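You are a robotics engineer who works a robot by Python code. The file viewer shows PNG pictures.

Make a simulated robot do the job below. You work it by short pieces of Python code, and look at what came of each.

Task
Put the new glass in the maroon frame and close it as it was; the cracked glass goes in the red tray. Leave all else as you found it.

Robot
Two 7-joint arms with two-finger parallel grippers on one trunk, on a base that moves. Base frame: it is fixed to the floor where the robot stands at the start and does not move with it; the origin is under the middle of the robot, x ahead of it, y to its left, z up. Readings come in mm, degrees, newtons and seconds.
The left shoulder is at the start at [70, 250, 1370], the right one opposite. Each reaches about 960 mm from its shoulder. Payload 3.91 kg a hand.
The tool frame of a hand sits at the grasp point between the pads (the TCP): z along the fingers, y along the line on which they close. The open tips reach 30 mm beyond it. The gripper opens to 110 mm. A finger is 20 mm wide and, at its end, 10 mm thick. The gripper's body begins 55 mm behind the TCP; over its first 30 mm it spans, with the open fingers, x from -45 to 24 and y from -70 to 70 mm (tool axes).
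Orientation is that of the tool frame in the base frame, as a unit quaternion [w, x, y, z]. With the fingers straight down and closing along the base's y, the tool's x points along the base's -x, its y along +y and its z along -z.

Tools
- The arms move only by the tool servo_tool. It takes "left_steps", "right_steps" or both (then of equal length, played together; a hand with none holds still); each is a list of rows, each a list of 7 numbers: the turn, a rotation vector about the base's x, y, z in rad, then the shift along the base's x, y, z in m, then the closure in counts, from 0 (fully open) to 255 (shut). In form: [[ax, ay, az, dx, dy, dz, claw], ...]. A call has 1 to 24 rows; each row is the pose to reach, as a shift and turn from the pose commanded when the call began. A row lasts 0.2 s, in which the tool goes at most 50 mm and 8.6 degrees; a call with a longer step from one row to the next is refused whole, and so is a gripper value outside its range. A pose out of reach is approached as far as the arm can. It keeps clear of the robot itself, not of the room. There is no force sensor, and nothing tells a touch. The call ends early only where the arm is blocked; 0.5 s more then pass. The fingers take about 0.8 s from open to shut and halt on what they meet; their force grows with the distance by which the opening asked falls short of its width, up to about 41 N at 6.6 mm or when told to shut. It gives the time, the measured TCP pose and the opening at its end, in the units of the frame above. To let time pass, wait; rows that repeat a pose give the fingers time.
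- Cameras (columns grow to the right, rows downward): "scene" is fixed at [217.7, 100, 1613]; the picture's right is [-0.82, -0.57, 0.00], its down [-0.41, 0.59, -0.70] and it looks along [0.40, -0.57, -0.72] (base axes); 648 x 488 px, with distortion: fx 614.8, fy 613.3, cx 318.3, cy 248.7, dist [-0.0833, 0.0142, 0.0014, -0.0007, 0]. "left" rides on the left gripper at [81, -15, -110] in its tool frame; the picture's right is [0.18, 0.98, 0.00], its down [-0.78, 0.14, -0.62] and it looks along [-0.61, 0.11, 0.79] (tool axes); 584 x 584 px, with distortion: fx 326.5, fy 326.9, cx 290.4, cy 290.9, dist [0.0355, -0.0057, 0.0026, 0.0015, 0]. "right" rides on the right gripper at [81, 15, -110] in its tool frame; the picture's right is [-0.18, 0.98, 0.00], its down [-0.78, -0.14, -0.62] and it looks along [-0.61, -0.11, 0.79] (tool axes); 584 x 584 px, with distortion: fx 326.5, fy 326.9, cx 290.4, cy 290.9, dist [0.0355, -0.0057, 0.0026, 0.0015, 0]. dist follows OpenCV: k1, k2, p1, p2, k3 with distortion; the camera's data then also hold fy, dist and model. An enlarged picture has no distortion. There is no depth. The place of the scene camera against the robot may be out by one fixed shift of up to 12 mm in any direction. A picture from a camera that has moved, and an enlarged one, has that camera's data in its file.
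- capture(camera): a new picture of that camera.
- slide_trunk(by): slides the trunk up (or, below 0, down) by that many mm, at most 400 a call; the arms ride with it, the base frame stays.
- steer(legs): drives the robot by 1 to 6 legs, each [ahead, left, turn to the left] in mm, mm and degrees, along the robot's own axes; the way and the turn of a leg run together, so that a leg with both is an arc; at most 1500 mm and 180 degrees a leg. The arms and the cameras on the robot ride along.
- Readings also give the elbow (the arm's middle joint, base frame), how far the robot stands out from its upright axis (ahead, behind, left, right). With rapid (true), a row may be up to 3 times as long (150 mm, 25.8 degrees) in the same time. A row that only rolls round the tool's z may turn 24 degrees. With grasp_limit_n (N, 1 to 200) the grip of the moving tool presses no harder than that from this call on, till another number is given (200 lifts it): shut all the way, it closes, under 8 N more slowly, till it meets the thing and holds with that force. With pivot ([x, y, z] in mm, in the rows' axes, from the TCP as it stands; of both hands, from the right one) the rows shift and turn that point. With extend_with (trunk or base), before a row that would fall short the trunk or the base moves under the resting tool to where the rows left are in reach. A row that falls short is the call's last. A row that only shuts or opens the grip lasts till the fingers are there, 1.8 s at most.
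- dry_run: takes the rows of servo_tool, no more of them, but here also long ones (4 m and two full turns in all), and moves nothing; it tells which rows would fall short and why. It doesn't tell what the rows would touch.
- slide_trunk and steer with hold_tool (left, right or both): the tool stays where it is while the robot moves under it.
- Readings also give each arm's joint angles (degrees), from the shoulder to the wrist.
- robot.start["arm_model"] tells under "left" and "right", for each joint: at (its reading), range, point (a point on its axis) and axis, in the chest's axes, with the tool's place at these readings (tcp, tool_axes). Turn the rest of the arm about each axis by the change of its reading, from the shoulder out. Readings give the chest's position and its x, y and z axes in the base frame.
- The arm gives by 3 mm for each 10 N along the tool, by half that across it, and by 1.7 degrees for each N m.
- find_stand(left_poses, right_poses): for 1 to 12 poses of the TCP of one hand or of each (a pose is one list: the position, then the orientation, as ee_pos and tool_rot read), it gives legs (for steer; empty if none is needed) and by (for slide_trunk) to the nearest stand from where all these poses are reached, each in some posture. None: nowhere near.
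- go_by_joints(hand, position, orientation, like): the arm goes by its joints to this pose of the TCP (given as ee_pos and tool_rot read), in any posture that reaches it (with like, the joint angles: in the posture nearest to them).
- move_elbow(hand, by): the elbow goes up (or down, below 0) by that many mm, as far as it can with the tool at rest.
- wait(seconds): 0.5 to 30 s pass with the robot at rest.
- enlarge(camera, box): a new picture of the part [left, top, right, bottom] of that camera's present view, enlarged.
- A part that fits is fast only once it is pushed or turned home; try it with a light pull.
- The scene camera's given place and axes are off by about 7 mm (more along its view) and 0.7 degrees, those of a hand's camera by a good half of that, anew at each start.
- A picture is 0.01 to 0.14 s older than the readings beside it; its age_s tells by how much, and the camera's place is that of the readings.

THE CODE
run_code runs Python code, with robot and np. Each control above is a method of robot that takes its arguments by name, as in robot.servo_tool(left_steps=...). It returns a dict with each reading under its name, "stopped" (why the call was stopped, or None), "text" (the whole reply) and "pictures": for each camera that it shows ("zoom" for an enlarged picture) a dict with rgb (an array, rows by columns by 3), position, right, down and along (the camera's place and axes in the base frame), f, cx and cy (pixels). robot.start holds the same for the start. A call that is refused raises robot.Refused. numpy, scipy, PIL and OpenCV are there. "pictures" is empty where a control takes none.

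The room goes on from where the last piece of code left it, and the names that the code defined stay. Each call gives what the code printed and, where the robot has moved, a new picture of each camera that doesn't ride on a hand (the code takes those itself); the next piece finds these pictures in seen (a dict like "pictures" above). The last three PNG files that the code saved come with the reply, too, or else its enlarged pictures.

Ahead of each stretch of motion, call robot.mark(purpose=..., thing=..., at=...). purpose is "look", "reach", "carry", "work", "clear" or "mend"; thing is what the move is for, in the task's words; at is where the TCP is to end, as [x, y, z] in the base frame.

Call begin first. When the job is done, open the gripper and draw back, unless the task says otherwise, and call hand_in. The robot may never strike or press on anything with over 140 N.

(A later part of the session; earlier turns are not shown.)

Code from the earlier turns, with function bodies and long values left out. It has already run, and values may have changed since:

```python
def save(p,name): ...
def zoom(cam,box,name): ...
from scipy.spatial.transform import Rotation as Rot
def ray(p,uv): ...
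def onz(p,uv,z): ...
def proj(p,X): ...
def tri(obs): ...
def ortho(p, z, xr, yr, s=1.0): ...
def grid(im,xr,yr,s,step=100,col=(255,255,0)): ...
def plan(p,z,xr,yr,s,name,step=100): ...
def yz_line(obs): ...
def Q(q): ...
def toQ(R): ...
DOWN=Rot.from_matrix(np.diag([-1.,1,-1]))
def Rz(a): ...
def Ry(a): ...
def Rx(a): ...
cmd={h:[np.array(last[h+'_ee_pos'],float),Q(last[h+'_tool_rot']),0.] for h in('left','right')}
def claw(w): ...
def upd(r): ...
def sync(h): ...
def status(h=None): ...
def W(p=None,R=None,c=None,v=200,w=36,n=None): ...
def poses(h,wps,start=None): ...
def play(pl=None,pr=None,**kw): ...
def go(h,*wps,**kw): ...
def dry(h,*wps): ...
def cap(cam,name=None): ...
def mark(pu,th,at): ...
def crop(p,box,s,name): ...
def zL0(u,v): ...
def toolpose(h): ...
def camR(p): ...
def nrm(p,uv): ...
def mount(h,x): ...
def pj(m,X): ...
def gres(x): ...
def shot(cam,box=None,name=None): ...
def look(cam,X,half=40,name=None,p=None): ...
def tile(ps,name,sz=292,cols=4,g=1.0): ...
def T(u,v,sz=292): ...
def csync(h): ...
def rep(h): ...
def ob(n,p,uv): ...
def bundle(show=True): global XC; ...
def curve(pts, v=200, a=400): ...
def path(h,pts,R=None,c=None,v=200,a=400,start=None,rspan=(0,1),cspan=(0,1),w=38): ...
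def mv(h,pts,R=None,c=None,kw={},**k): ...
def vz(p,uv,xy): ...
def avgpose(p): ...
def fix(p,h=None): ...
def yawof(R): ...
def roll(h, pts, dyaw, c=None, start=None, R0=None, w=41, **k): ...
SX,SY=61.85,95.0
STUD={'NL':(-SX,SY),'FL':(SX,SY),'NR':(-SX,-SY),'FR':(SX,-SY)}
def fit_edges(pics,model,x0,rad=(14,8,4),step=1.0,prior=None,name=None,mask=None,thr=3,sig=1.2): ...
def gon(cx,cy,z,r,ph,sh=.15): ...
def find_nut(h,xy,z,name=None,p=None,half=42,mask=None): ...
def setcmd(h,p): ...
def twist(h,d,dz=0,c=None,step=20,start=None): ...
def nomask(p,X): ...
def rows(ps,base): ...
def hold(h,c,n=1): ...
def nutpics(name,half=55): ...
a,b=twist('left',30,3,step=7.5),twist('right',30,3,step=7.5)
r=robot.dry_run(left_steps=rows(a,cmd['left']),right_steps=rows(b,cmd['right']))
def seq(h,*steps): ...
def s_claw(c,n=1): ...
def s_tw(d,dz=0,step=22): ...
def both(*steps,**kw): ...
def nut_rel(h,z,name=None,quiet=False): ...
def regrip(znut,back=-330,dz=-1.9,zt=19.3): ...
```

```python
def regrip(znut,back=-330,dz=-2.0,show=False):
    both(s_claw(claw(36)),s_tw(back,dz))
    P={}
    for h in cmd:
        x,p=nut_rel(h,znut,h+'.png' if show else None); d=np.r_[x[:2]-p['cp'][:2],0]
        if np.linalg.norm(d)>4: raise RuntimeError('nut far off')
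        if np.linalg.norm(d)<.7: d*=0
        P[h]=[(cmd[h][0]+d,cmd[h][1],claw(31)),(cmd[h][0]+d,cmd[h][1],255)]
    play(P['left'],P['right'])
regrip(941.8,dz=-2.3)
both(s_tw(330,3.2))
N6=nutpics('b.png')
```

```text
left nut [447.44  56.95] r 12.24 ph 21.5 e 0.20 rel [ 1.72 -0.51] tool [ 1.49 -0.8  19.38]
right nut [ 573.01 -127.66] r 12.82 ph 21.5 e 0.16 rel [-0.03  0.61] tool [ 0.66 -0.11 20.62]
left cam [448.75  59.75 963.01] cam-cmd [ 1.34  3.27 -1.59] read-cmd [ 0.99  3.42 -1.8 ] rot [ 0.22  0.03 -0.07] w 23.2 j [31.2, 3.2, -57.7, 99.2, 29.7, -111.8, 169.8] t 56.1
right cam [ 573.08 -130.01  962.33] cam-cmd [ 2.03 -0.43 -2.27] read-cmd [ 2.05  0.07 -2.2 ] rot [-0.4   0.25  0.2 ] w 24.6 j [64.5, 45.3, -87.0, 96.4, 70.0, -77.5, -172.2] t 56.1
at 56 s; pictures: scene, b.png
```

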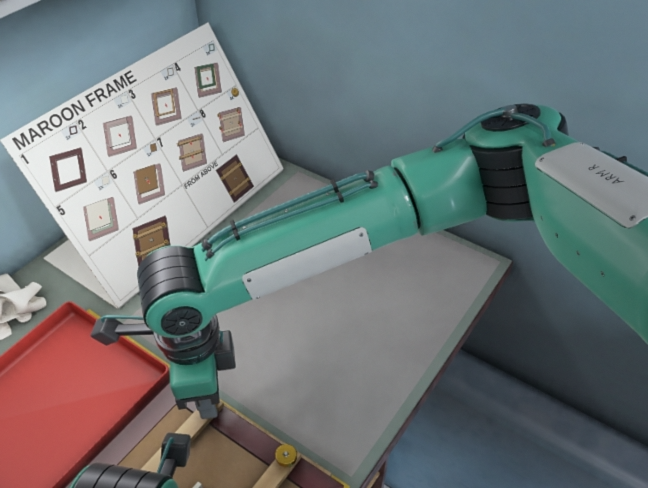

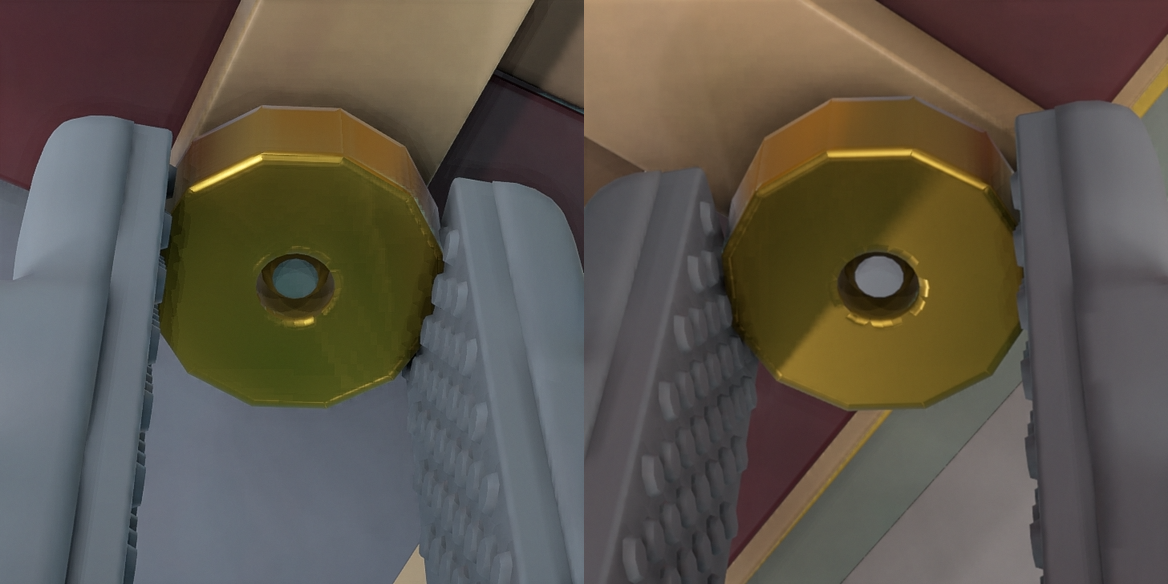

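```python
regrip(942.7,dz=-2.6)
N7a=nutpics('a.png')
both(s_tw(330,2.6))
N7=nutpics('b.png')
```

```text
left nut [449.34  58.47] r 12.28 ph 7.8 e 0.30 rel [1.01 0.28] tool [ 0.53 -0.83 19.24]
right nut [ 573.04 -129.22] r 12.85 ph 21.7 e 0.17 rel [0.36 0.79] tool [ 0.97  0.15 20.65]
left cam [449.22  57.1  961.63] cam-cmd [ 0.81  0.34 -0.37] read-cmd [-0.11  0.54 -0.6 ] rot [ 0.39 -0.05 -0.19] w 24.5 j [76.2, 8.8, -108.2, 98.8, 72.4, -73.0, -130.3] t 61.1
right cam [ 572.8  -129.34  962.32] cam-cmd [ 1.39 -0.56  0.32] read-cmd [ 0.99 -0.32 -0.  ] rot [-0.24  0.15 -0.35] w 22.8 j [34.7, 34.2, -42.5, 96.4, 47.2, -100.7, 144.2] t 61.1
left cam [448.83  58.76 964.37] cam-cmd [ 0.42  1.99 -0.23] read-cmd [ 0.09  2.24 -0.4 ] rot [ 0.12  0.08 -0.29] w 24.5 j [32.0, 3.6, -58.4, 99.2, 30.9, -111.2, 170.4] t 64.8
right cam [ 572.96 -129.55  965.6 ] cam-cmd [ 1.55 -0.77  1.  ] read-cmd [ 1.19 -1.32  1.  ] rot [-0.22 -0.07  0.07] w 22.8 j [64.8, 45.5, -87.2, 96.7, 70.0, -77.1, -171.9] t 64.8
at 65 s; pictures: scene, a.png, b.png
```

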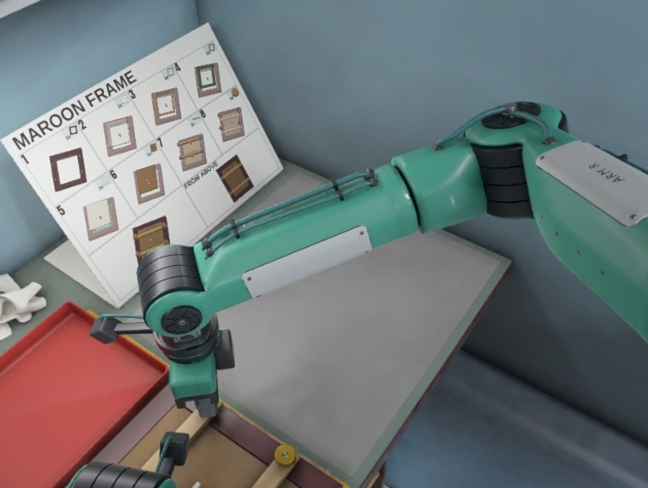

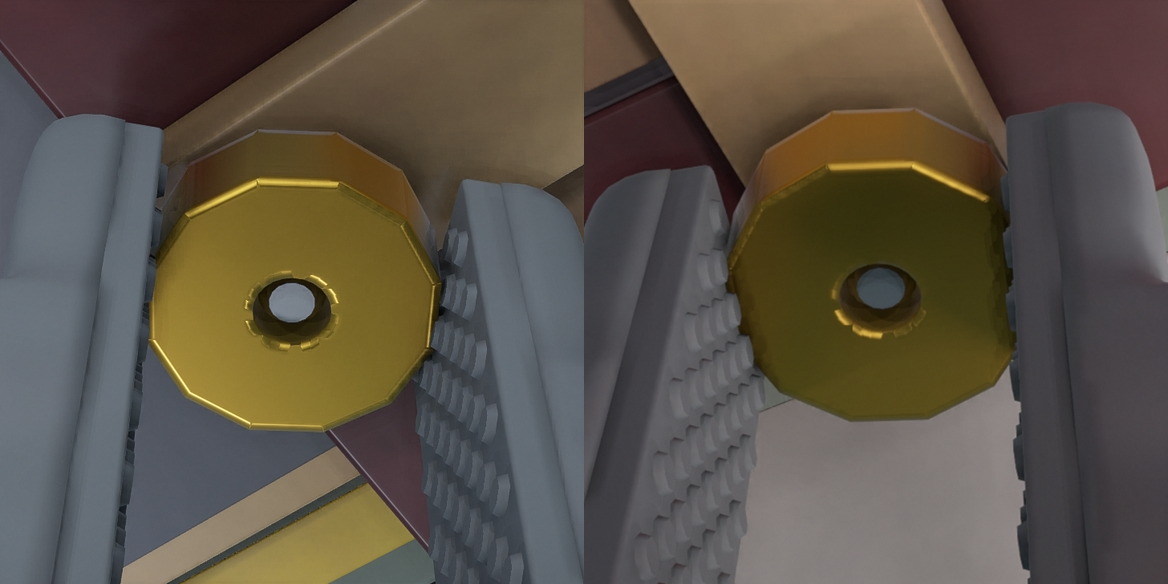

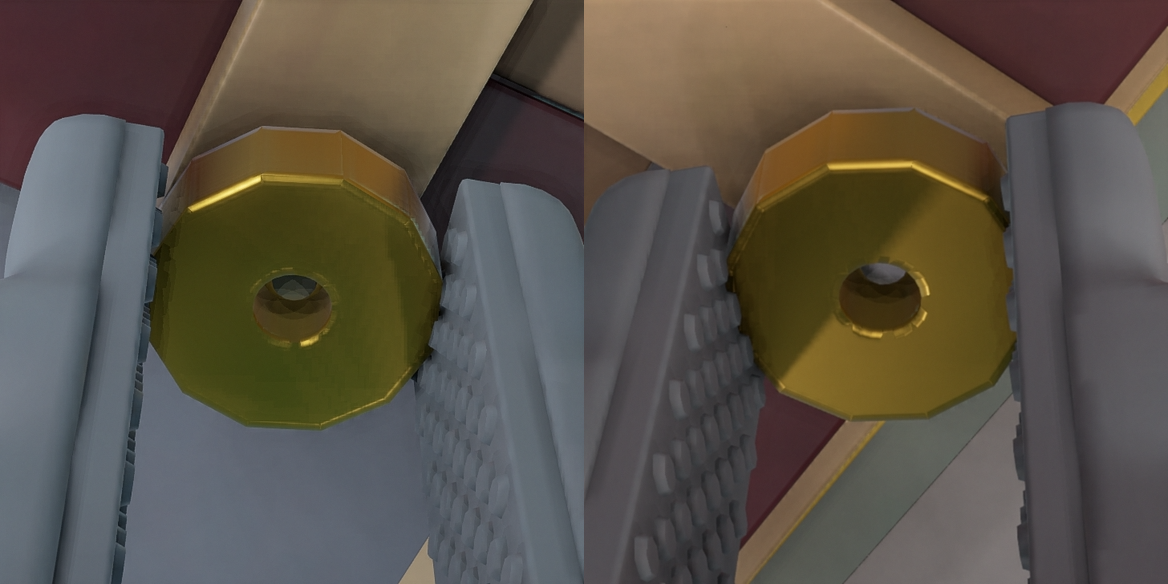

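```python
mark('carry','nuts of the maroon frame',cmd['right'][0]+[0,0,24])
up=lambda h,dz,v=40,a=120,c=None: path(h,[cmd[h][0]+[0,0,dz]],c=c,v=v,a=a)
play(up('left',24),up('right',24))
N8=nutpics('b.png',80)
tile([shot('left'),shot('right')],'a.png',584,2)
```

```text
left cam [449.41  57.37 988.76] cam-cmd [1.   0.61 0.16] read-cmd [0.69 0.64 0.3 ] rot [ 0.07  0.05 -0.43] w 24.5 j [33.1, 2.6, -57.1, 100.9, 31.7, -114.5, 170.9] t 66.1
right cam [ 571.98 -130.    989.94] cam-cmd [ 0.57 -1.22  1.34] read-cmd [ 0.49 -1.42  1.2 ] rot [-0.18  0.08 -0.12] w 22.8 j [66.4, 46.3, -86.2, 98.6, 71.5, -79.5, -171.4] t 66.1
at 66 s; pictures: scene, b.png, a.png
```

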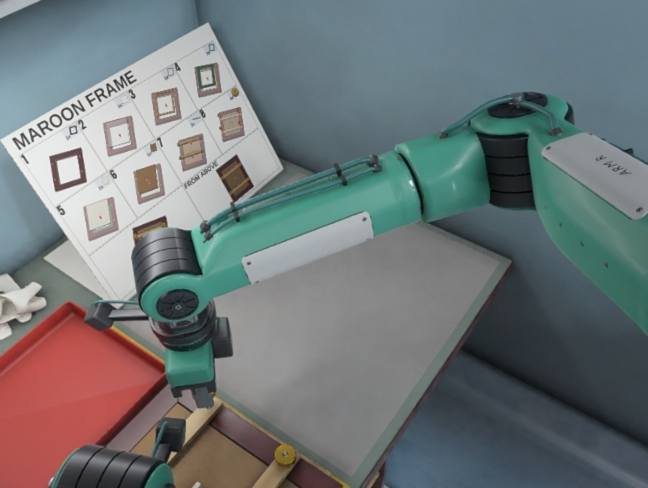

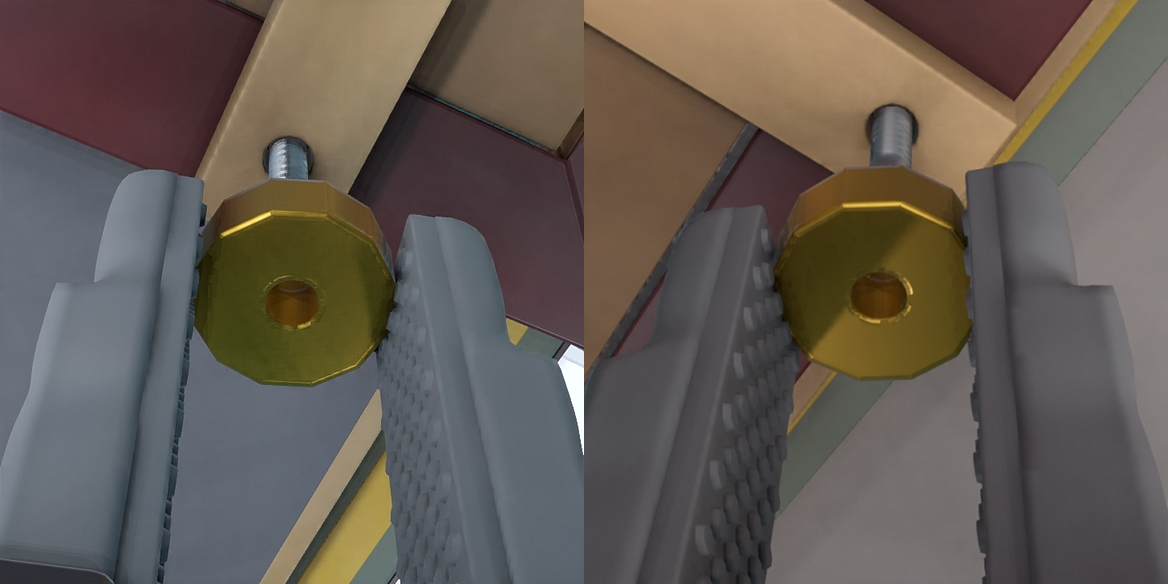

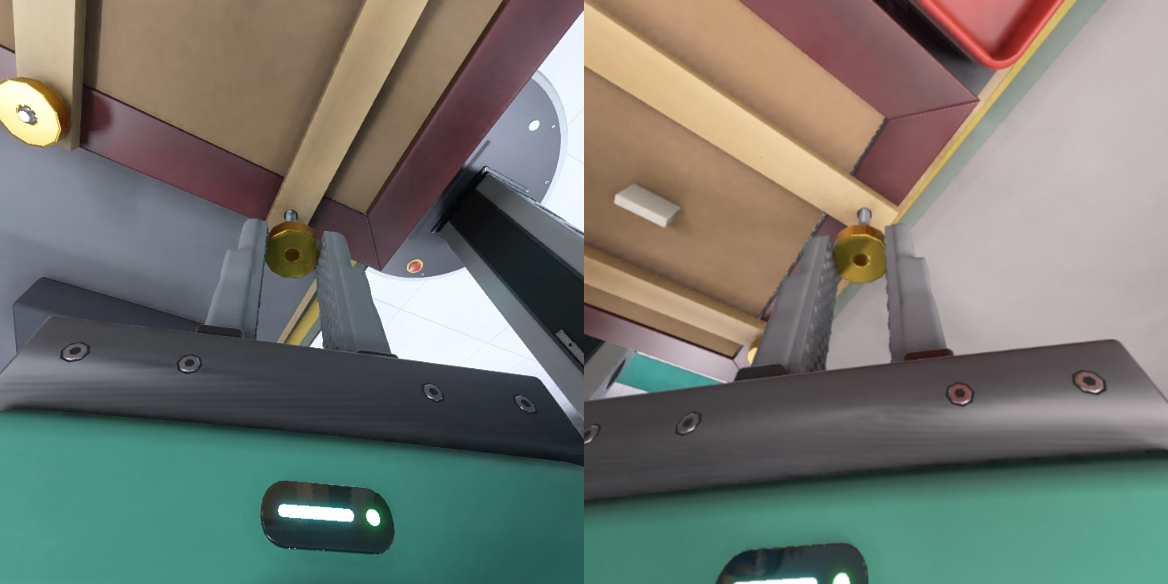

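```python
PARK={'NL':(480,101),'FL':(560,101),'FR':(560,-215),'NR':(470,-215)}
ZBOARD,ZMAT=899.,885.5
def off(h): # measured minus commanded
    return shot(h)['cp']-cmd[h][0]
csync('left');csync('right')
mark('carry','nuts of the maroon frame',(*PARK['FR'],ZMAT+32))
pl=roll('left',[(*PARK['NL'],990),(*PARK['NL'],ZBOARD+36)],-15,v=130,a=300)
pr=roll('right',[(*PARK['FR'],991),(*PARK['FR'],ZMAT+36)],-45,v=130,a=300)
play(pl,pr)
N9=nutpics('a.png',80)
```

```text
left cam [479.45 102.49 934.99] cam-cmd [-0.55  1.49 -0.01] read-cmd [-1.1  1.8 -0.7] rot [ 0.08 -0.17  0.25] w 24.5 j [34.1, 10.2, -59.5, 96.8, 34.8, -104.6, 152.9] t 68.2
right cam [ 560.68 -213.62  920.84] cam-cmd [ 0.68  1.38 -0.66] read-cmd [ 0.1  1.5 -1.4] rot [-0.03  0.17 -0.08] w 22.8 j [57.1, 52.6, -82.9, 93.6, 68.4, -72.6, -136.6] t 68.2
at 68 s; pictures: scene, a.png
```

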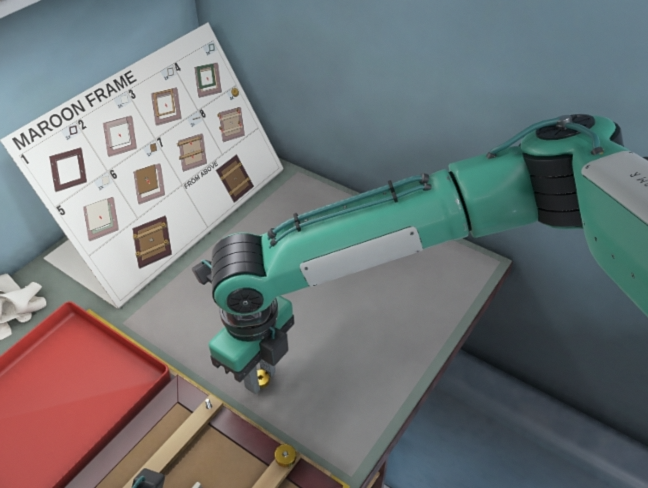

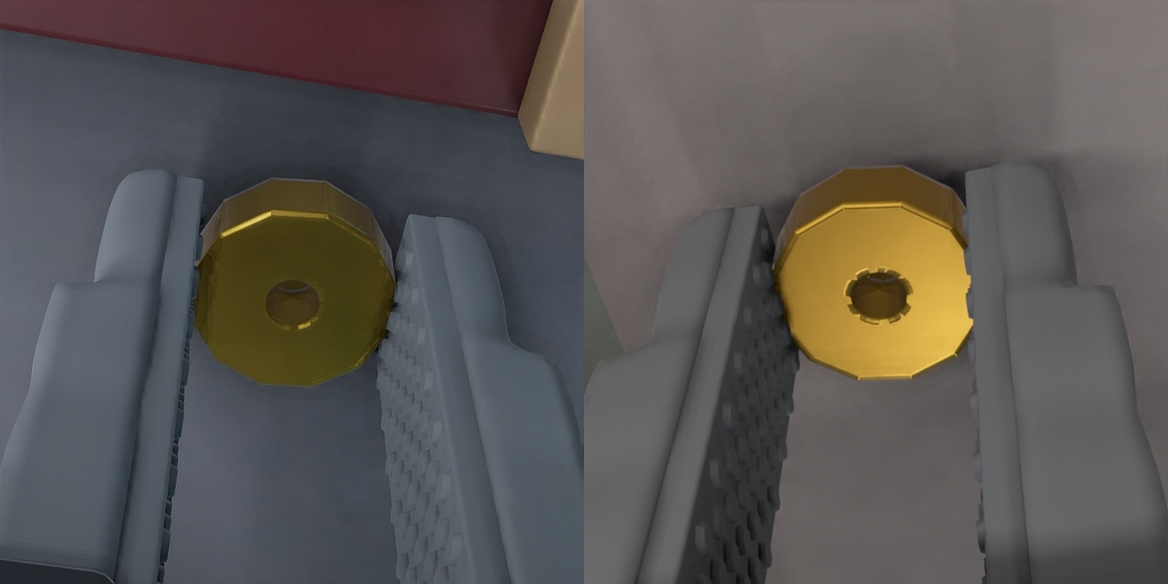

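```python
def rel(h,d,c=None,n=1,start=None):
    p,R,c0=start or cmd[h]; c=c0 if c is None else c
    return [(p+np.array(d,float)*i/n,R,c) for i in range(1,n+1)]
play(rel('left',(0,0,-4.5),n=2),rel('right',(0,0,-4.5),n=2))
a=rep('left');b=rep('right'); ZSET={'left':a['cp'][2],'right':b['cp'][2]}
mark('clear','nuts of the maroon frame',cmd['right'][0]+[0,0,60])
both(s_claw(claw(36)))
FC=np.array([511.1,-35.9]); fl=FC+STUD['FL']+(0,-1); nr=FC+STUD['NR']+(0,1)
N10=nutpics('a.png',80)
def lead(h,dz,v=120): return path(h,[cmd[h][0]+[0,0,dz]],v=v,a=500)
mark('reach','nuts of the maroon frame',(*nr,978))
pl=roll('left',[(*PARK['NL'],992),(*fl,992),(*fl,978)],-315,claw(40),w=100,rspan=(.22,1),v=100,a=300)
pr=roll('right',[(*PARK['FR'],992),(*nr,992),(*nr,978)],-285,claw(40),w=100,rspan=(.22,1),v=100,a=300)
print(len(pl),len(pr))
def resample(ps,n,h):
    ps=[cmd[h]]+list(ps); m=len(ps)-1; out=[]
    for i in range(1,n+1):
        t=i*m/n; k=min(int(t),m-1); f=t-k; a,b=ps[k],ps[k+1]
        out.append((a[0]+(b[0]-a[0])*f,Rot.from_rotvec((b[1]*a[1].inv()).as_rotvec()*f)*a[1],a[2]+(b[2]-a[2])*f))
    return out
n=max(len(pl),len(pr)); pl=resample(pl,n,'left');pr=resample(pr,n,'right')
print(robot.dry_run(left_steps=rows(pl,cmd['left'])[:24],right_steps=rows(pr,cmd['right'])[:24])['text'])
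print([np.round(p[0]) for p in pl[:8]])
```

```text
left cam [480.16 101.98 930.71] cam-cmd [0.16 0.98 0.21] read-cmd [-0.4  0.8  0.4] rot [ 0.02 -0.21  0.36] w 24.5 j [33.9, 10.1, -59.6, 96.3, 34.5, -104.1, 152.7] t 68.8
right cam [ 560.75 -213.16  916.1 ] cam-cmd [ 0.75  1.84 -0.9 ] read-cmd [ 0.4  1.9 -1.5] rot [-0.01  0.21  0.03] w 22.8 j [56.8, 52.2, -83.0, 93.1, 68.2, -72.2, -136.8] t 68.8
left cam [479.07 102.65 931.49] cam-cmd [-0.93  1.65  0.99] read-cmd [ 0.   1.9 -0.1] rot [ 0.08 -0.15  0.43] w 35.5 j [33.9, 10.2, -59.6, 96.4, 34.6, -104.1, 152.7] t 69.4
right cam [ 561.51 -213.52  916.21] cam-cmd [ 1.51  1.48 -0.79] read-cmd [ 0.9  1.9 -1.7] rot [0.1  0.21 0.01] w 36.1 j [56.8, 52.2, -83.0, 92.9, 68.4, -72.2, -137.0] t 69.4
21 19
every row is in reach
[array([480., 101., 932.]), array([480., 101., 937.]), array([480., 101., 944.]), array([480., 101., 953.]), array([480., 101., 962.]), array([482., 100., 970.]), array([485.,  99., 978.]), array([490.,  96., 984.])]
at 69 s; pictures: scene, a.png
```

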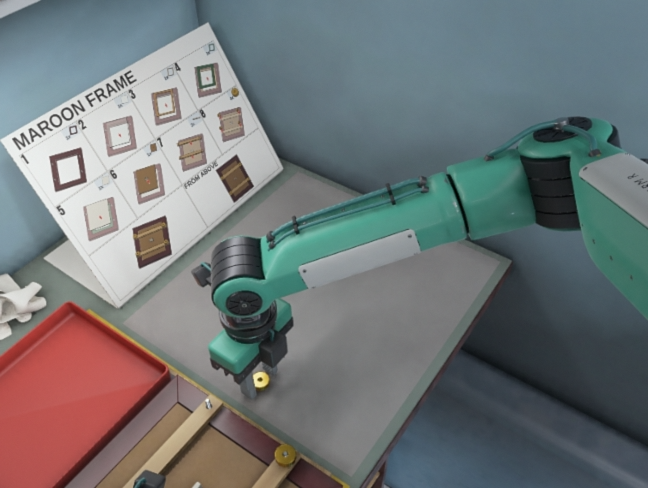

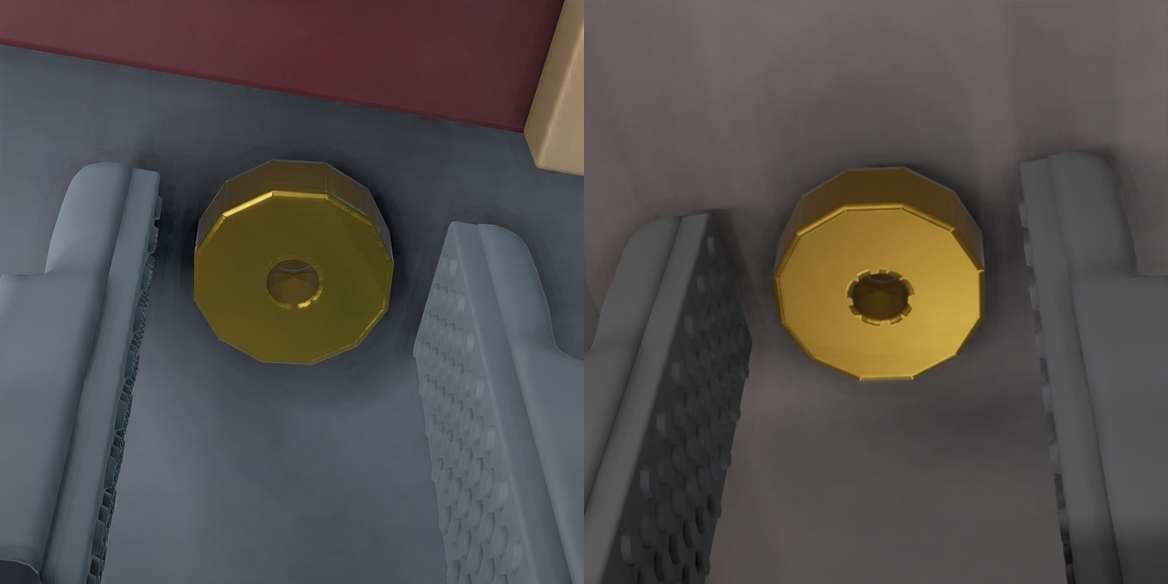

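```python
print(nut_rel('left',931.5-23.4)[0], nut_rel('right',916.2-20.4)[0])
zoom('scene',[235,350,295,410],'c.png')
play(pl,pr,rapid=True)
pL=rep('left');pR=rep('right')
nL,_=find_nut('left',fl,939,'a.png',pL); nR,_=find_nut('right',nr,939,'b.png',pR)
```

```text
left nut [479.46 101.81] r 12.86 ph 21.6 e 0.22 rel [ 0.38 -0.84] tool [ 0.91 -0.34 23.38]
right nut [ 561.47 -213.97] r 12.06 ph 7.0 e 0.27 rel [-0.04 -0.44] tool [ 0.1   0.46 20.41]
[479.46 101.81  12.86  21.63] [ 561.47 -213.97   12.06    7.01]
left cam [573.58  57.93 978.49] cam-cmd [ 0.63 -0.17  0.49] read-cmd [0.45 0.4  0.5 ] rot [ 0.34 -0.31  0.17] w 40.4 j [73.9, 7.6, -98.2, 79.3, 75.4, -77.3, -150.7] t 74.2
right cam [ 449.82 -128.64  976.75] cam-cmd [ 0.57  1.26 -1.25] read-cmd [ 0.15  2.   -2.4 ] rot [-0.01  0.22 -0.23] w 40.1 j [31.8, 48.9, -53.0, 119.0, 54.0, -96.0, 161.3] t 74.2
left nut [574.84  58.23] r 12.33 ph 0.1 e 0.29 rel [1.26 0.3 ] tool [ 0.75 -0.81 39.5 ]
right nut [ 450.73 -128.87] r 12.77 ph 0.3 e 0.22 rel [ 0.91 -0.24] tool [ 0.18  1.03 37.75]
at 74 s; pictures: scene, c.png, a.png, b.png
```

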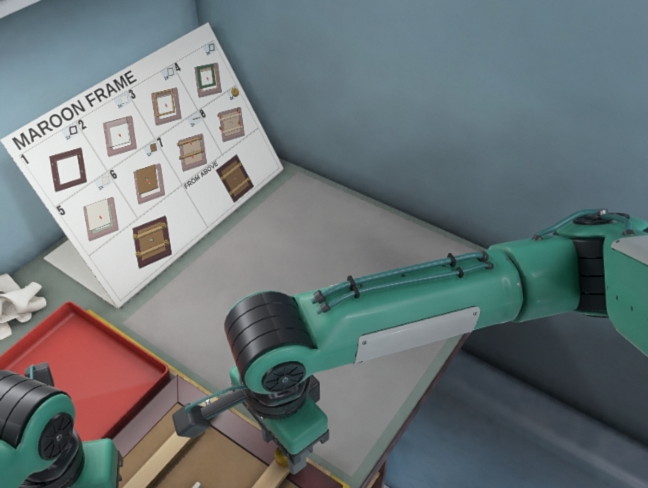

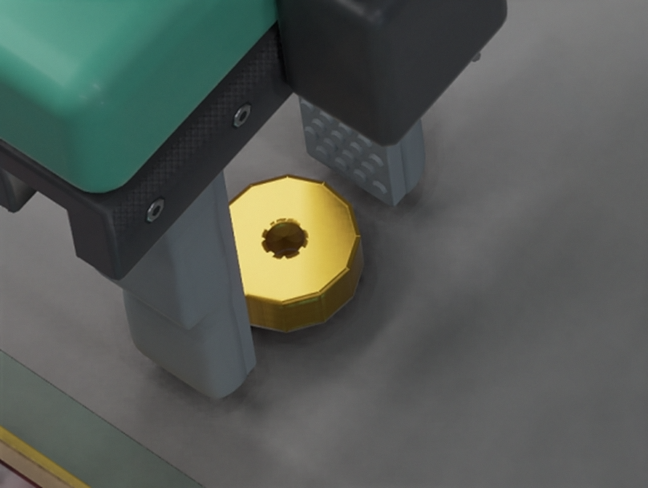

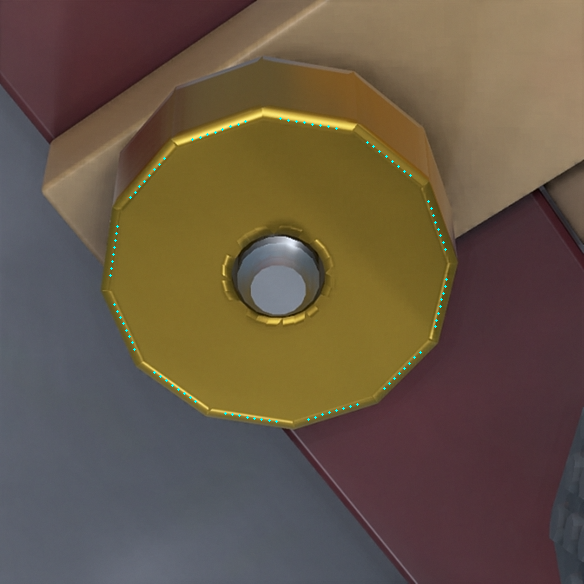

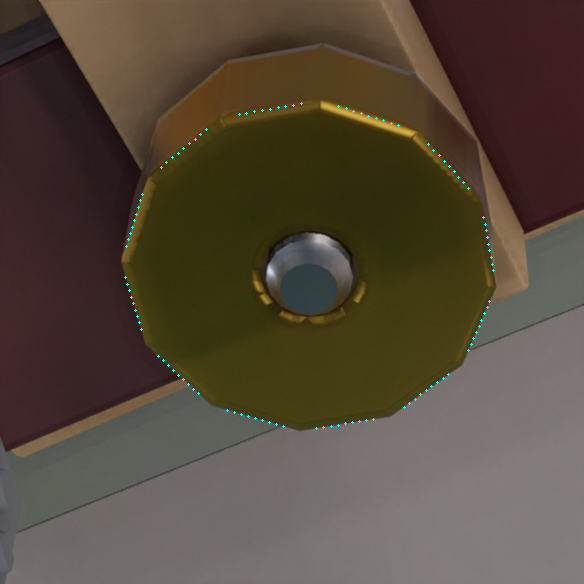

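```python
setcmd('left',pL);setcmd('right',pR)
mark('reach','nuts of the maroon frame',(*nR[:2],958.5))
play(path('left',[(*nL[:2],958.5)],Rz(-225)*DOWN,claw(34),v=60,a=200),path('right',[(*nR[:2],958.5)],Rz(-105)*DOWN,claw(34),v=60,a=200))
def centre_close(znut,tol=.7):
    P={}
    for h in cmd:
        x,p=nut_rel(h,znut); d=np.r_[x[:2]-p['cp'][:2],0]
        if np.linalg.norm(d)>4: raise RuntimeError('nut far off')
        if np.linalg.norm(d)<tol: d*=0
        P[h]=[(cmd[h][0]+d,cmd[h][1],claw(30)),(cmd[h][0]+d,cmd[h][1],255)]
    play(P['left'],P['right'])
t=robot.dry_run(left_steps=rows(twist('left',330),cmd['left']),right_steps=rows(twist('right',330),cmd['right']))['text']; print(t)
assert t.startswith('every')
mark('work','nuts of the maroon frame',(*nR[:2],958.5))
centre_close(939)
both(s_tw(30,0,10),s_tw(300,.9,22))
N=nutpics('b.png'); status()
```

```text
every row is in reach
left nut [573.39  59.04] r 12.29 ph 0.2 e 0.23 rel [-0.15 -0.59] tool [ 0.3   0.49 18.55]
right nut [ 451.16 -128.44] r 12.68 ph 0.1 e 0.16 rel [-0.23  0.09] tool [-0.02 -0.28 18.63]
left cam [573.58  59.49 958.94] cam-cmd [-1.26  1.26 -0.46] read-cmd [-1.64  1.57 -0.7 ] rot [-0.16  0.3  -0.1 ] w 24.7 j [43.3, 0.3, -55.3, 77.1, 35.6, -102.3, 159.9] t 80.9
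right cam [ 450.88 -128.74  959.11] cam-cmd [ 0.15  0.13 -0.29] read-cmd [ 0.27  0.77 -0.6 ] rot [-0.02 -0.2   0.4 ] w 23.3 j [66.8, 54.3, -98.7, 117.4, 63.8, -72.5, -157.1] t 80.9
left pos [573.2, 59.8, 958.7] err [-1.64  1.57 -0.7 ] roterr [-0.11  0.23 -0.05] w 24.7 j [43.3, 0.3, -55.3, 77.1, 35.6, -102.3, 159.9] elb [353.8, 355.6, 1090.7]
right pos [451.0, -128.1, 958.8] err [ 0.27  0.77 -0.6 ] roterr [-0.02 -0.26  0.39] w 23.3 j [66.8, 54.3, -98.7, 117.4, 63.8, -72.5, -157.1] elb [297.1, -447.8, 1270.9]
t 80.9 stopped None out [635.0, 290.0, 320.0, 638.0] chest [4.1, 116.5, 1370.6]
at 81 s; pictures: scene, b.png
```

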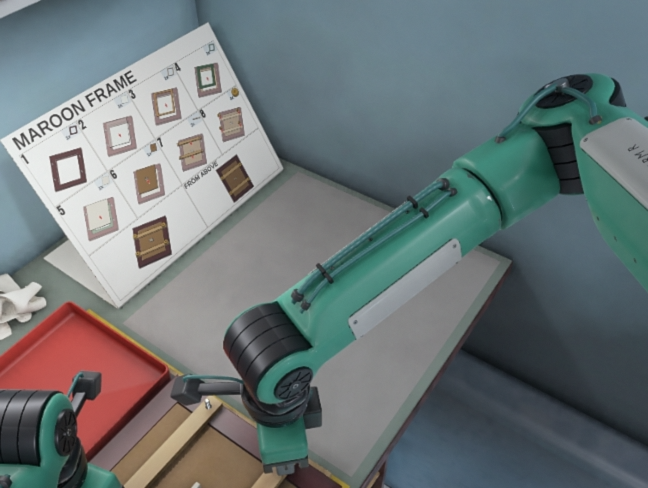

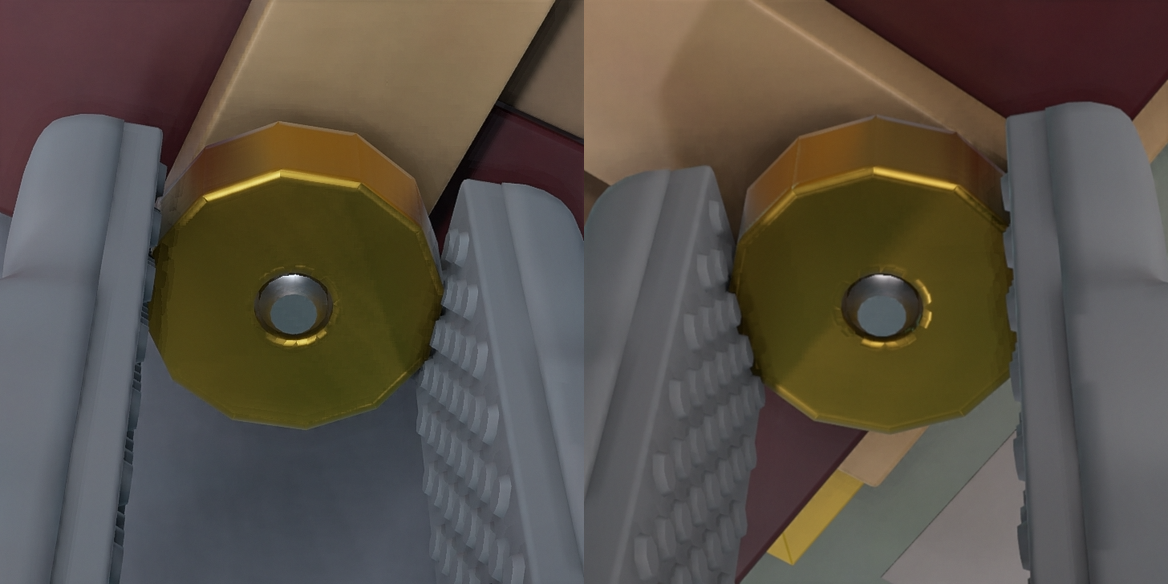

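```python
for k in range(1,5):
    both(s_claw(claw(36)),s_tw(-330,0))
    centre_close(939+.9*k)
    both(s_tw(330,.9 if k<4 else 3.0))
N=nutpics('b.png')
```

```text
left nut [574.36  58.99] r 12.30 ph 0.3 e 0.27 rel [ 1.33 -0.31] tool [ 1.18 -0.85 18.61]
right nut [ 450.37 -128.21] r 12.80 ph 7.0 e 0.10 rel [-0.52  0.26] tool [ 0.2  -0.66 19.84]
left nut [576.6  59.2] r 12.35 ph 7.4 e 0.30 rel [1.73 0.51] tool [ 0.79 -1.72 19.09]
right nut [ 451.51 -128.46] r 12.82 ph 24.0 e 0.15 rel [ 0.96 -0.08] tool [ 0.2   1.02 20.94]
left nut [577.36  59.41] r 12.32 ph 5.5 e 0.23 rel [1.95 0.12] tool [ 1.14 -1.58 19.56]
right nut [ 453.32 -127.76] r 12.80 ph 22.8 e 0.21 rel [0.69 1.15] tool [ 1.33  0.32 20.17]
left nut [581.14  59.06] r 12.36 ph 5.8 e 0.30 rel [2.51 0.03] tool [ 1.79 -1.95 19.51]
right nut [ 454.07 -127.11] r 12.82 ph 23.5 e 0.17 rel [0.76 0.57] tool [ 0.77  0.54 19.52]
left cam [581.6   58.57 964.57] cam-cmd [-0.77 -0.02 -0.53] read-cmd [-1.07  0.21 -0.5 ] rot [-0.37  0.17  0.12] w 22.9 j [46.9, 2.0, -59.5, 76.6, 40.8, -100.1, 162.6] t 114.5
right cam [ 454.06 -127.28  965.02] cam-cmd [ 0.93 -0.06 -0.08] read-cmd [ 0.86 -0.18  0.  ] rot [-0.23  0.04  0.16] w 23.0 j [68.5, 54.0, -99.5, 117.4, 65.1, -72.9, -156.7] t 114.5
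at 114 s; pictures: scene, b.png
```

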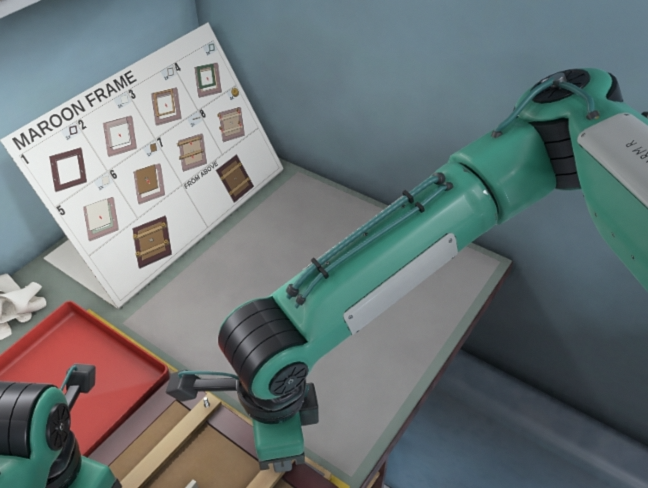

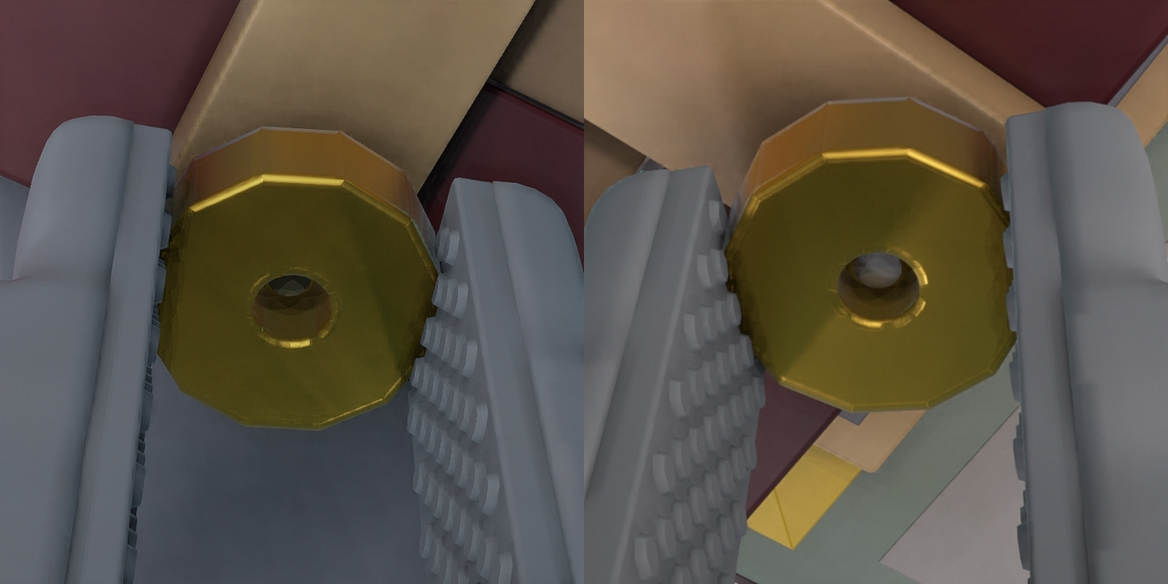

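```python
mark('carry','nuts of the maroon frame',(*PARK['NR'],917))
play(up('left',24),up('right',24))
N8=nutpics('b.png',80)
PA=[shot('left'),shot('right')]; tile(PA,'a.png',584,2)
zoom('scene',[120,330,240,450],'c.png')
```

```text
left cam [581.85  58.8  988.5 ] cam-cmd [-0.52  0.22 -0.6 ] read-cmd [-0.97 -0.09 -1.1 ] rot [-0.3   0.3   0.01] w 22.9 j [48.0, 1.8, -58.3, 78.2, 41.6, -102.9, 163.1] t 115.7
right cam [ 453.01 -125.91  989.35] cam-cmd [-0.13  1.31  0.25] read-cmd [-0.94  1.72  0.6 ] rot [-0.16 -0.08 -0.03] w 23.0 j [70.4, 54.9, -98.2, 119.6, 67.2, -75.2, -156.4] t 115.7
at 116 s; pictures: scene, b.png, a.png, c.png
```

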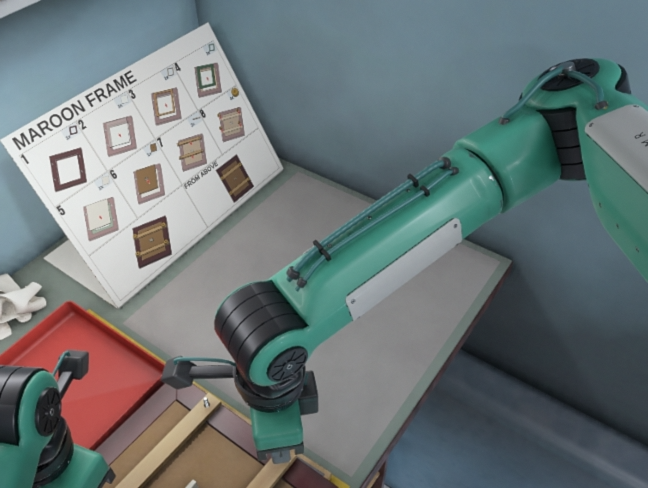

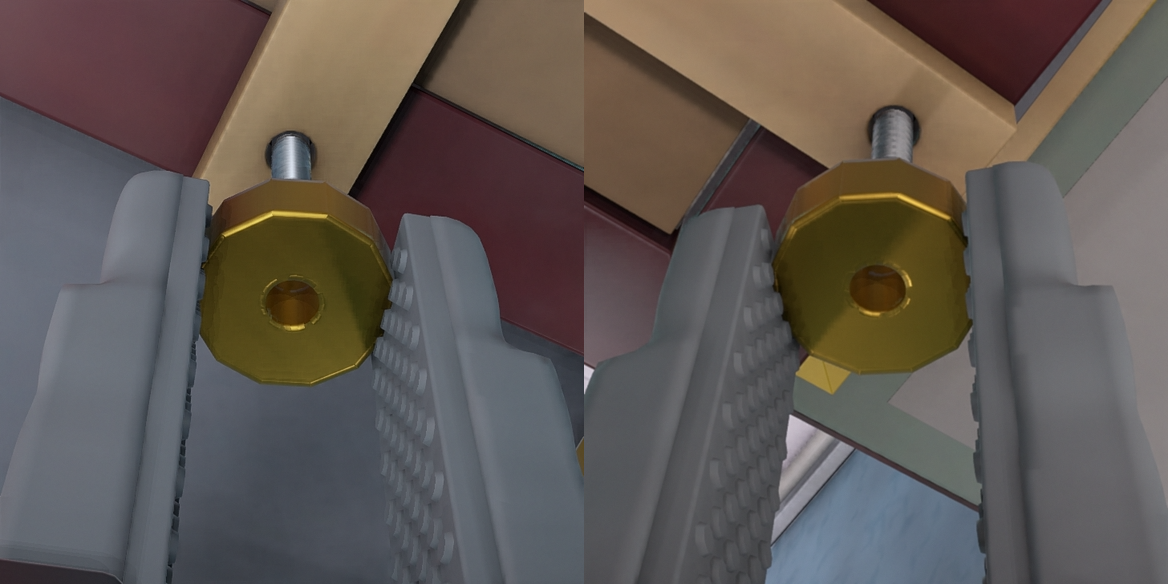

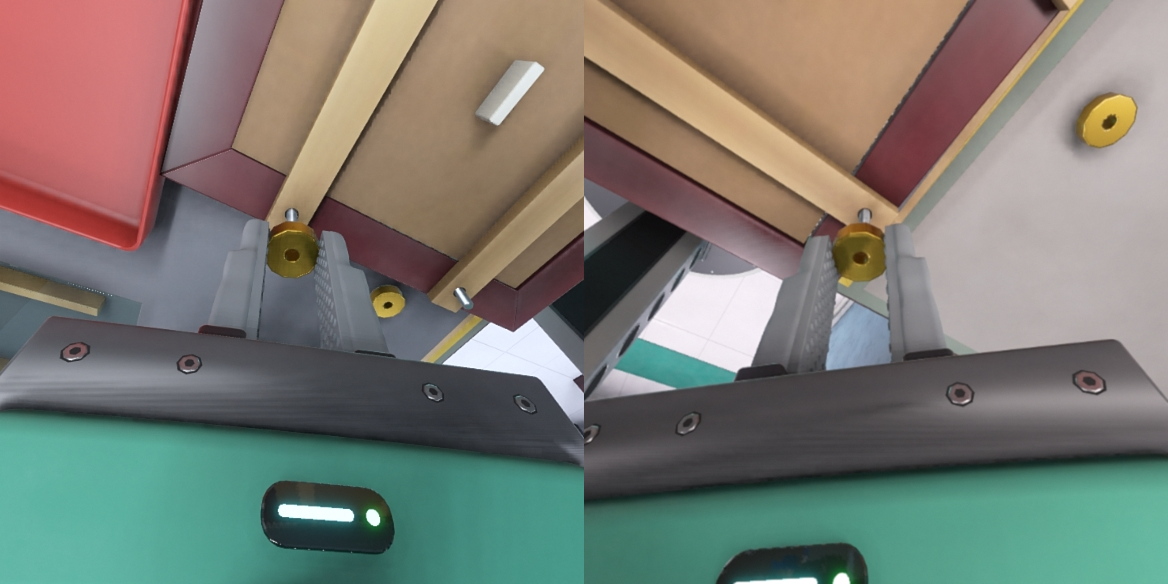

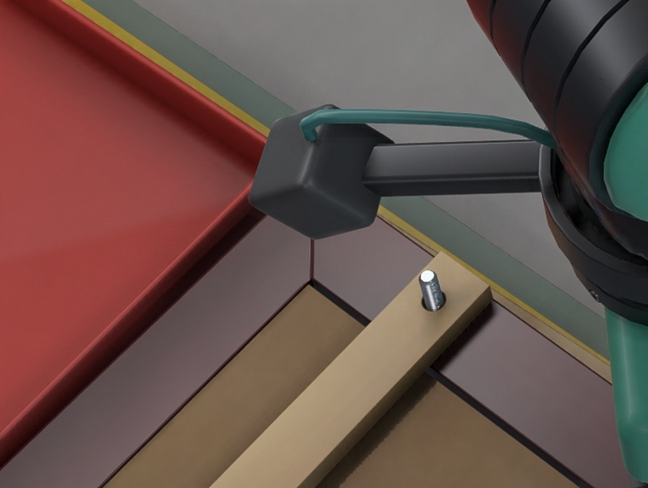

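```python
csync('left');csync('right')
pl=roll('left',[(*PARK['FL'],990),(*PARK['FL'],936)],-15,v=130,a=300); pl+=rel('left',(0,0,-8.5),n=3,start=pl[-1])
pr=roll('right',[(*PARK['NR'],991),(*PARK['NR'],925)],-45,v=130,a=300); pr+=rel('right',(0,0,-8.5),n=3,start=pr[-1])
play(pl,pr)
N9=nutpics('a.png',80)
mark('clear','nuts of the maroon frame',cmd['right'][0]+[0,0,60])
both(s_claw(claw(36)))
N10=nutpics('b.png',80)
```

```text
left cam [560.17  98.92 928.84] cam-cmd [ 0.17 -2.08  1.34] read-cmd [-0.2 -1.4  1.6] rot [0.24 0.09 0.13] w 22.9 j [44.0, 8.5, -62.5, 81.8, 42.4, -97.1, 148.7] t 118.4
right cam [ 470.2  -215.12  916.26] cam-cmd [ 0.2  -0.12 -0.24] read-cmd [-0.3 -1.   0.2] rot [-0.17 -0.01  0.24] w 23.0 j [62.3, 61.1, -97.1, 108.9, 65.0, -65.9, -125.9] t 118.4
left cam [560.98 100.88 928.18] cam-cmd [ 0.98 -0.12  0.68] read-cmd [0.3 0.5 0.7] rot [-0.19 -0.19  0.18] w 36.0 j [43.9, 8.8, -62.4, 82.1, 42.3, -96.7, 148.6] t 118.9
right cam [ 470.56 -215.16  916.3 ] cam-cmd [ 0.56 -0.16 -0.2 ] read-cmd [ 0.1 -1.   0.2] rot [-0.13  0.07  0.24] w 36.3 j [62.3, 61.1, -97.1, 108.8, 65.1, -65.8, -126.1] t 118.9
at 119 s; pictures: scene, a.png, b.png
```

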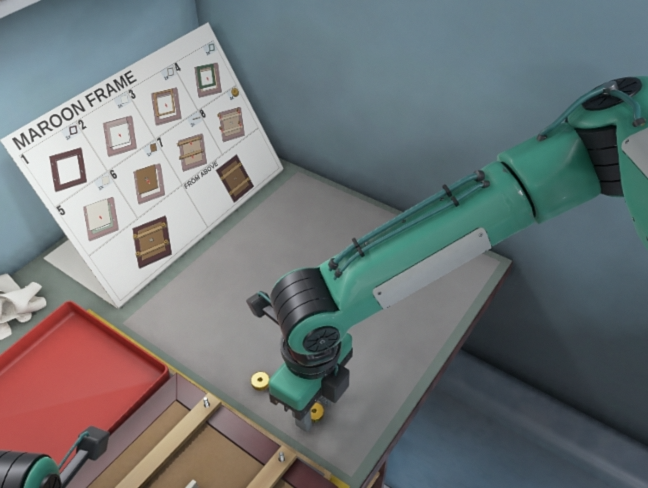

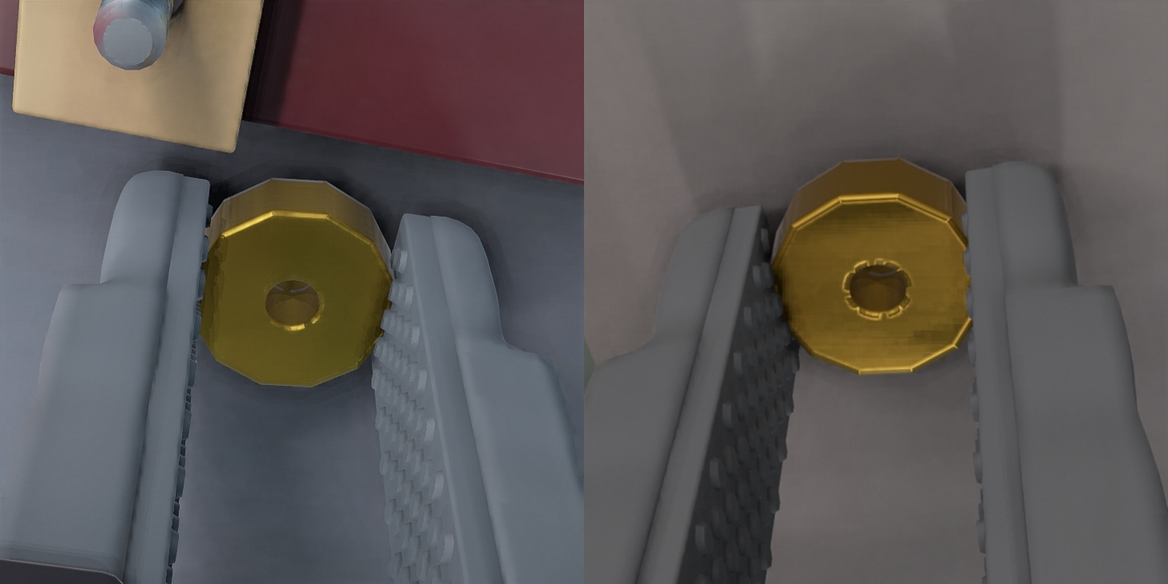

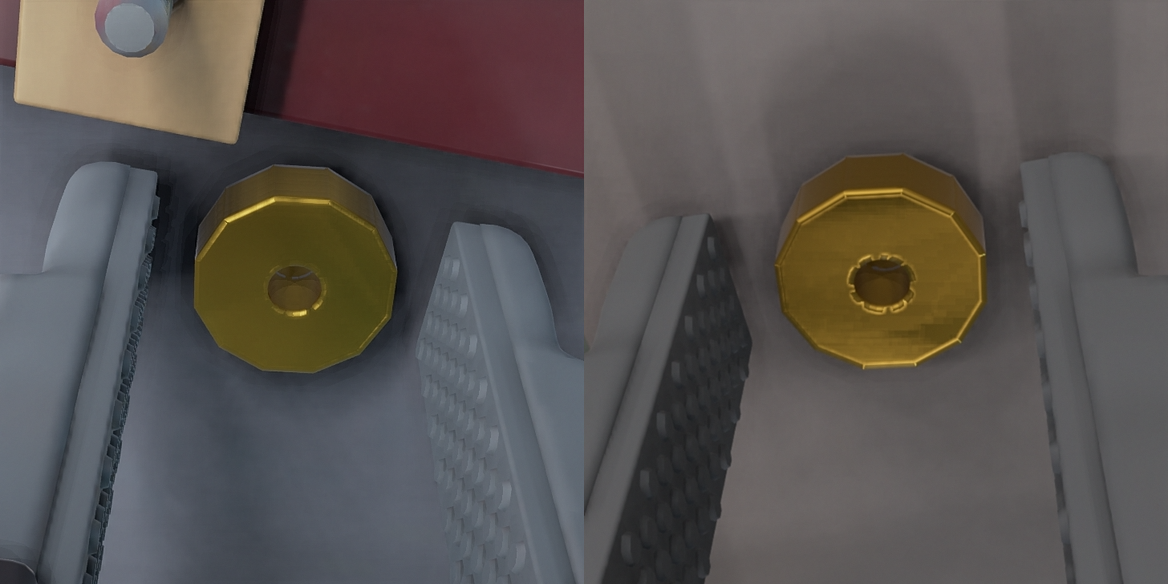

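```python
NUTXY={'NL':np.array([479.5,101.8]),'FR':np.array([561.5,-214.0])}
NUTXY['FL']=nut_rel('left',908.5)[0][:2]; NUTXY['NR']=nut_rel('right',894.8)[0][:2]
FC=np.array([517.7,-34.3]); FYAW=-1.0
def fpt(x,y,z=0,F=None):
    F=F if F is not None else (*FC,FYAW); c,s=np.cos(np.radians(F[2])),np.sin(np.radians(F[2]))
    return np.array([F[0]+c*x-s*y,F[1]+s*x+c*y,z])
csync('left');csync('right')
bn=fpt(-SX,0)
mark('reach','near bar of the maroon frame',(*bn[:2],975))
pr=roll('right',[(*PARK['NR'],992),(*bn[:2],992),(*bn[:2],978)],-90+FYAW,claw(38),rspan=(.2,1),v=150,a=350)
pl=roll('left',[(*PARK['FL'],1005),(515,112,1005)],-180,claw(30),rspan=(.2,1),v=150,a=350,w=90)
n=max(len(pl),len(pr)); print(len(pl),len(pr)); pl=resample(pl,n,'left');pr=resample(pr,n,'right')
play(pl,pr,rapid=True)
pL=rep('left');pR=rep('right'); tile([pL,pR],'a.png',584,2)
```

```text
left nut [561.3   98.65] r 12.72 ph 21.7 e 0.14 rel [ 0.32 -2.23] tool [ 2.09 -0.37 19.69]
right nut [ 471.9  -215.77] r 12.45 ph 8.0 e 0.61 rel [ 1.34 -0.61] tool [ 1.39  0.5  21.5 ]
13 14
left cam [ 513.91  111.53 1004.62] cam-cmd [-1.09 -0.47 -0.38] read-cmd [-1.9  0.5 -0.2] rot [-0.19  0.18 -0.29] w 31.2 j [66.0, 18.1, -87.3, 97.8, 66.6, -88.4, -10.6] t 122.3
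right cam [455.2  -33.12 977.91] cam-cmd [-0.65  0.1  -0.09] read-cmd [-0.96  0.12 -0.3 ] rot [-0.03  0.3  -0.15] w 37.3 j [58.7, 41.6, -85.8, 115.9, 61.9, -85.2, -14.4] t 122.3
at 122 s; pictures: scene, a.png
```

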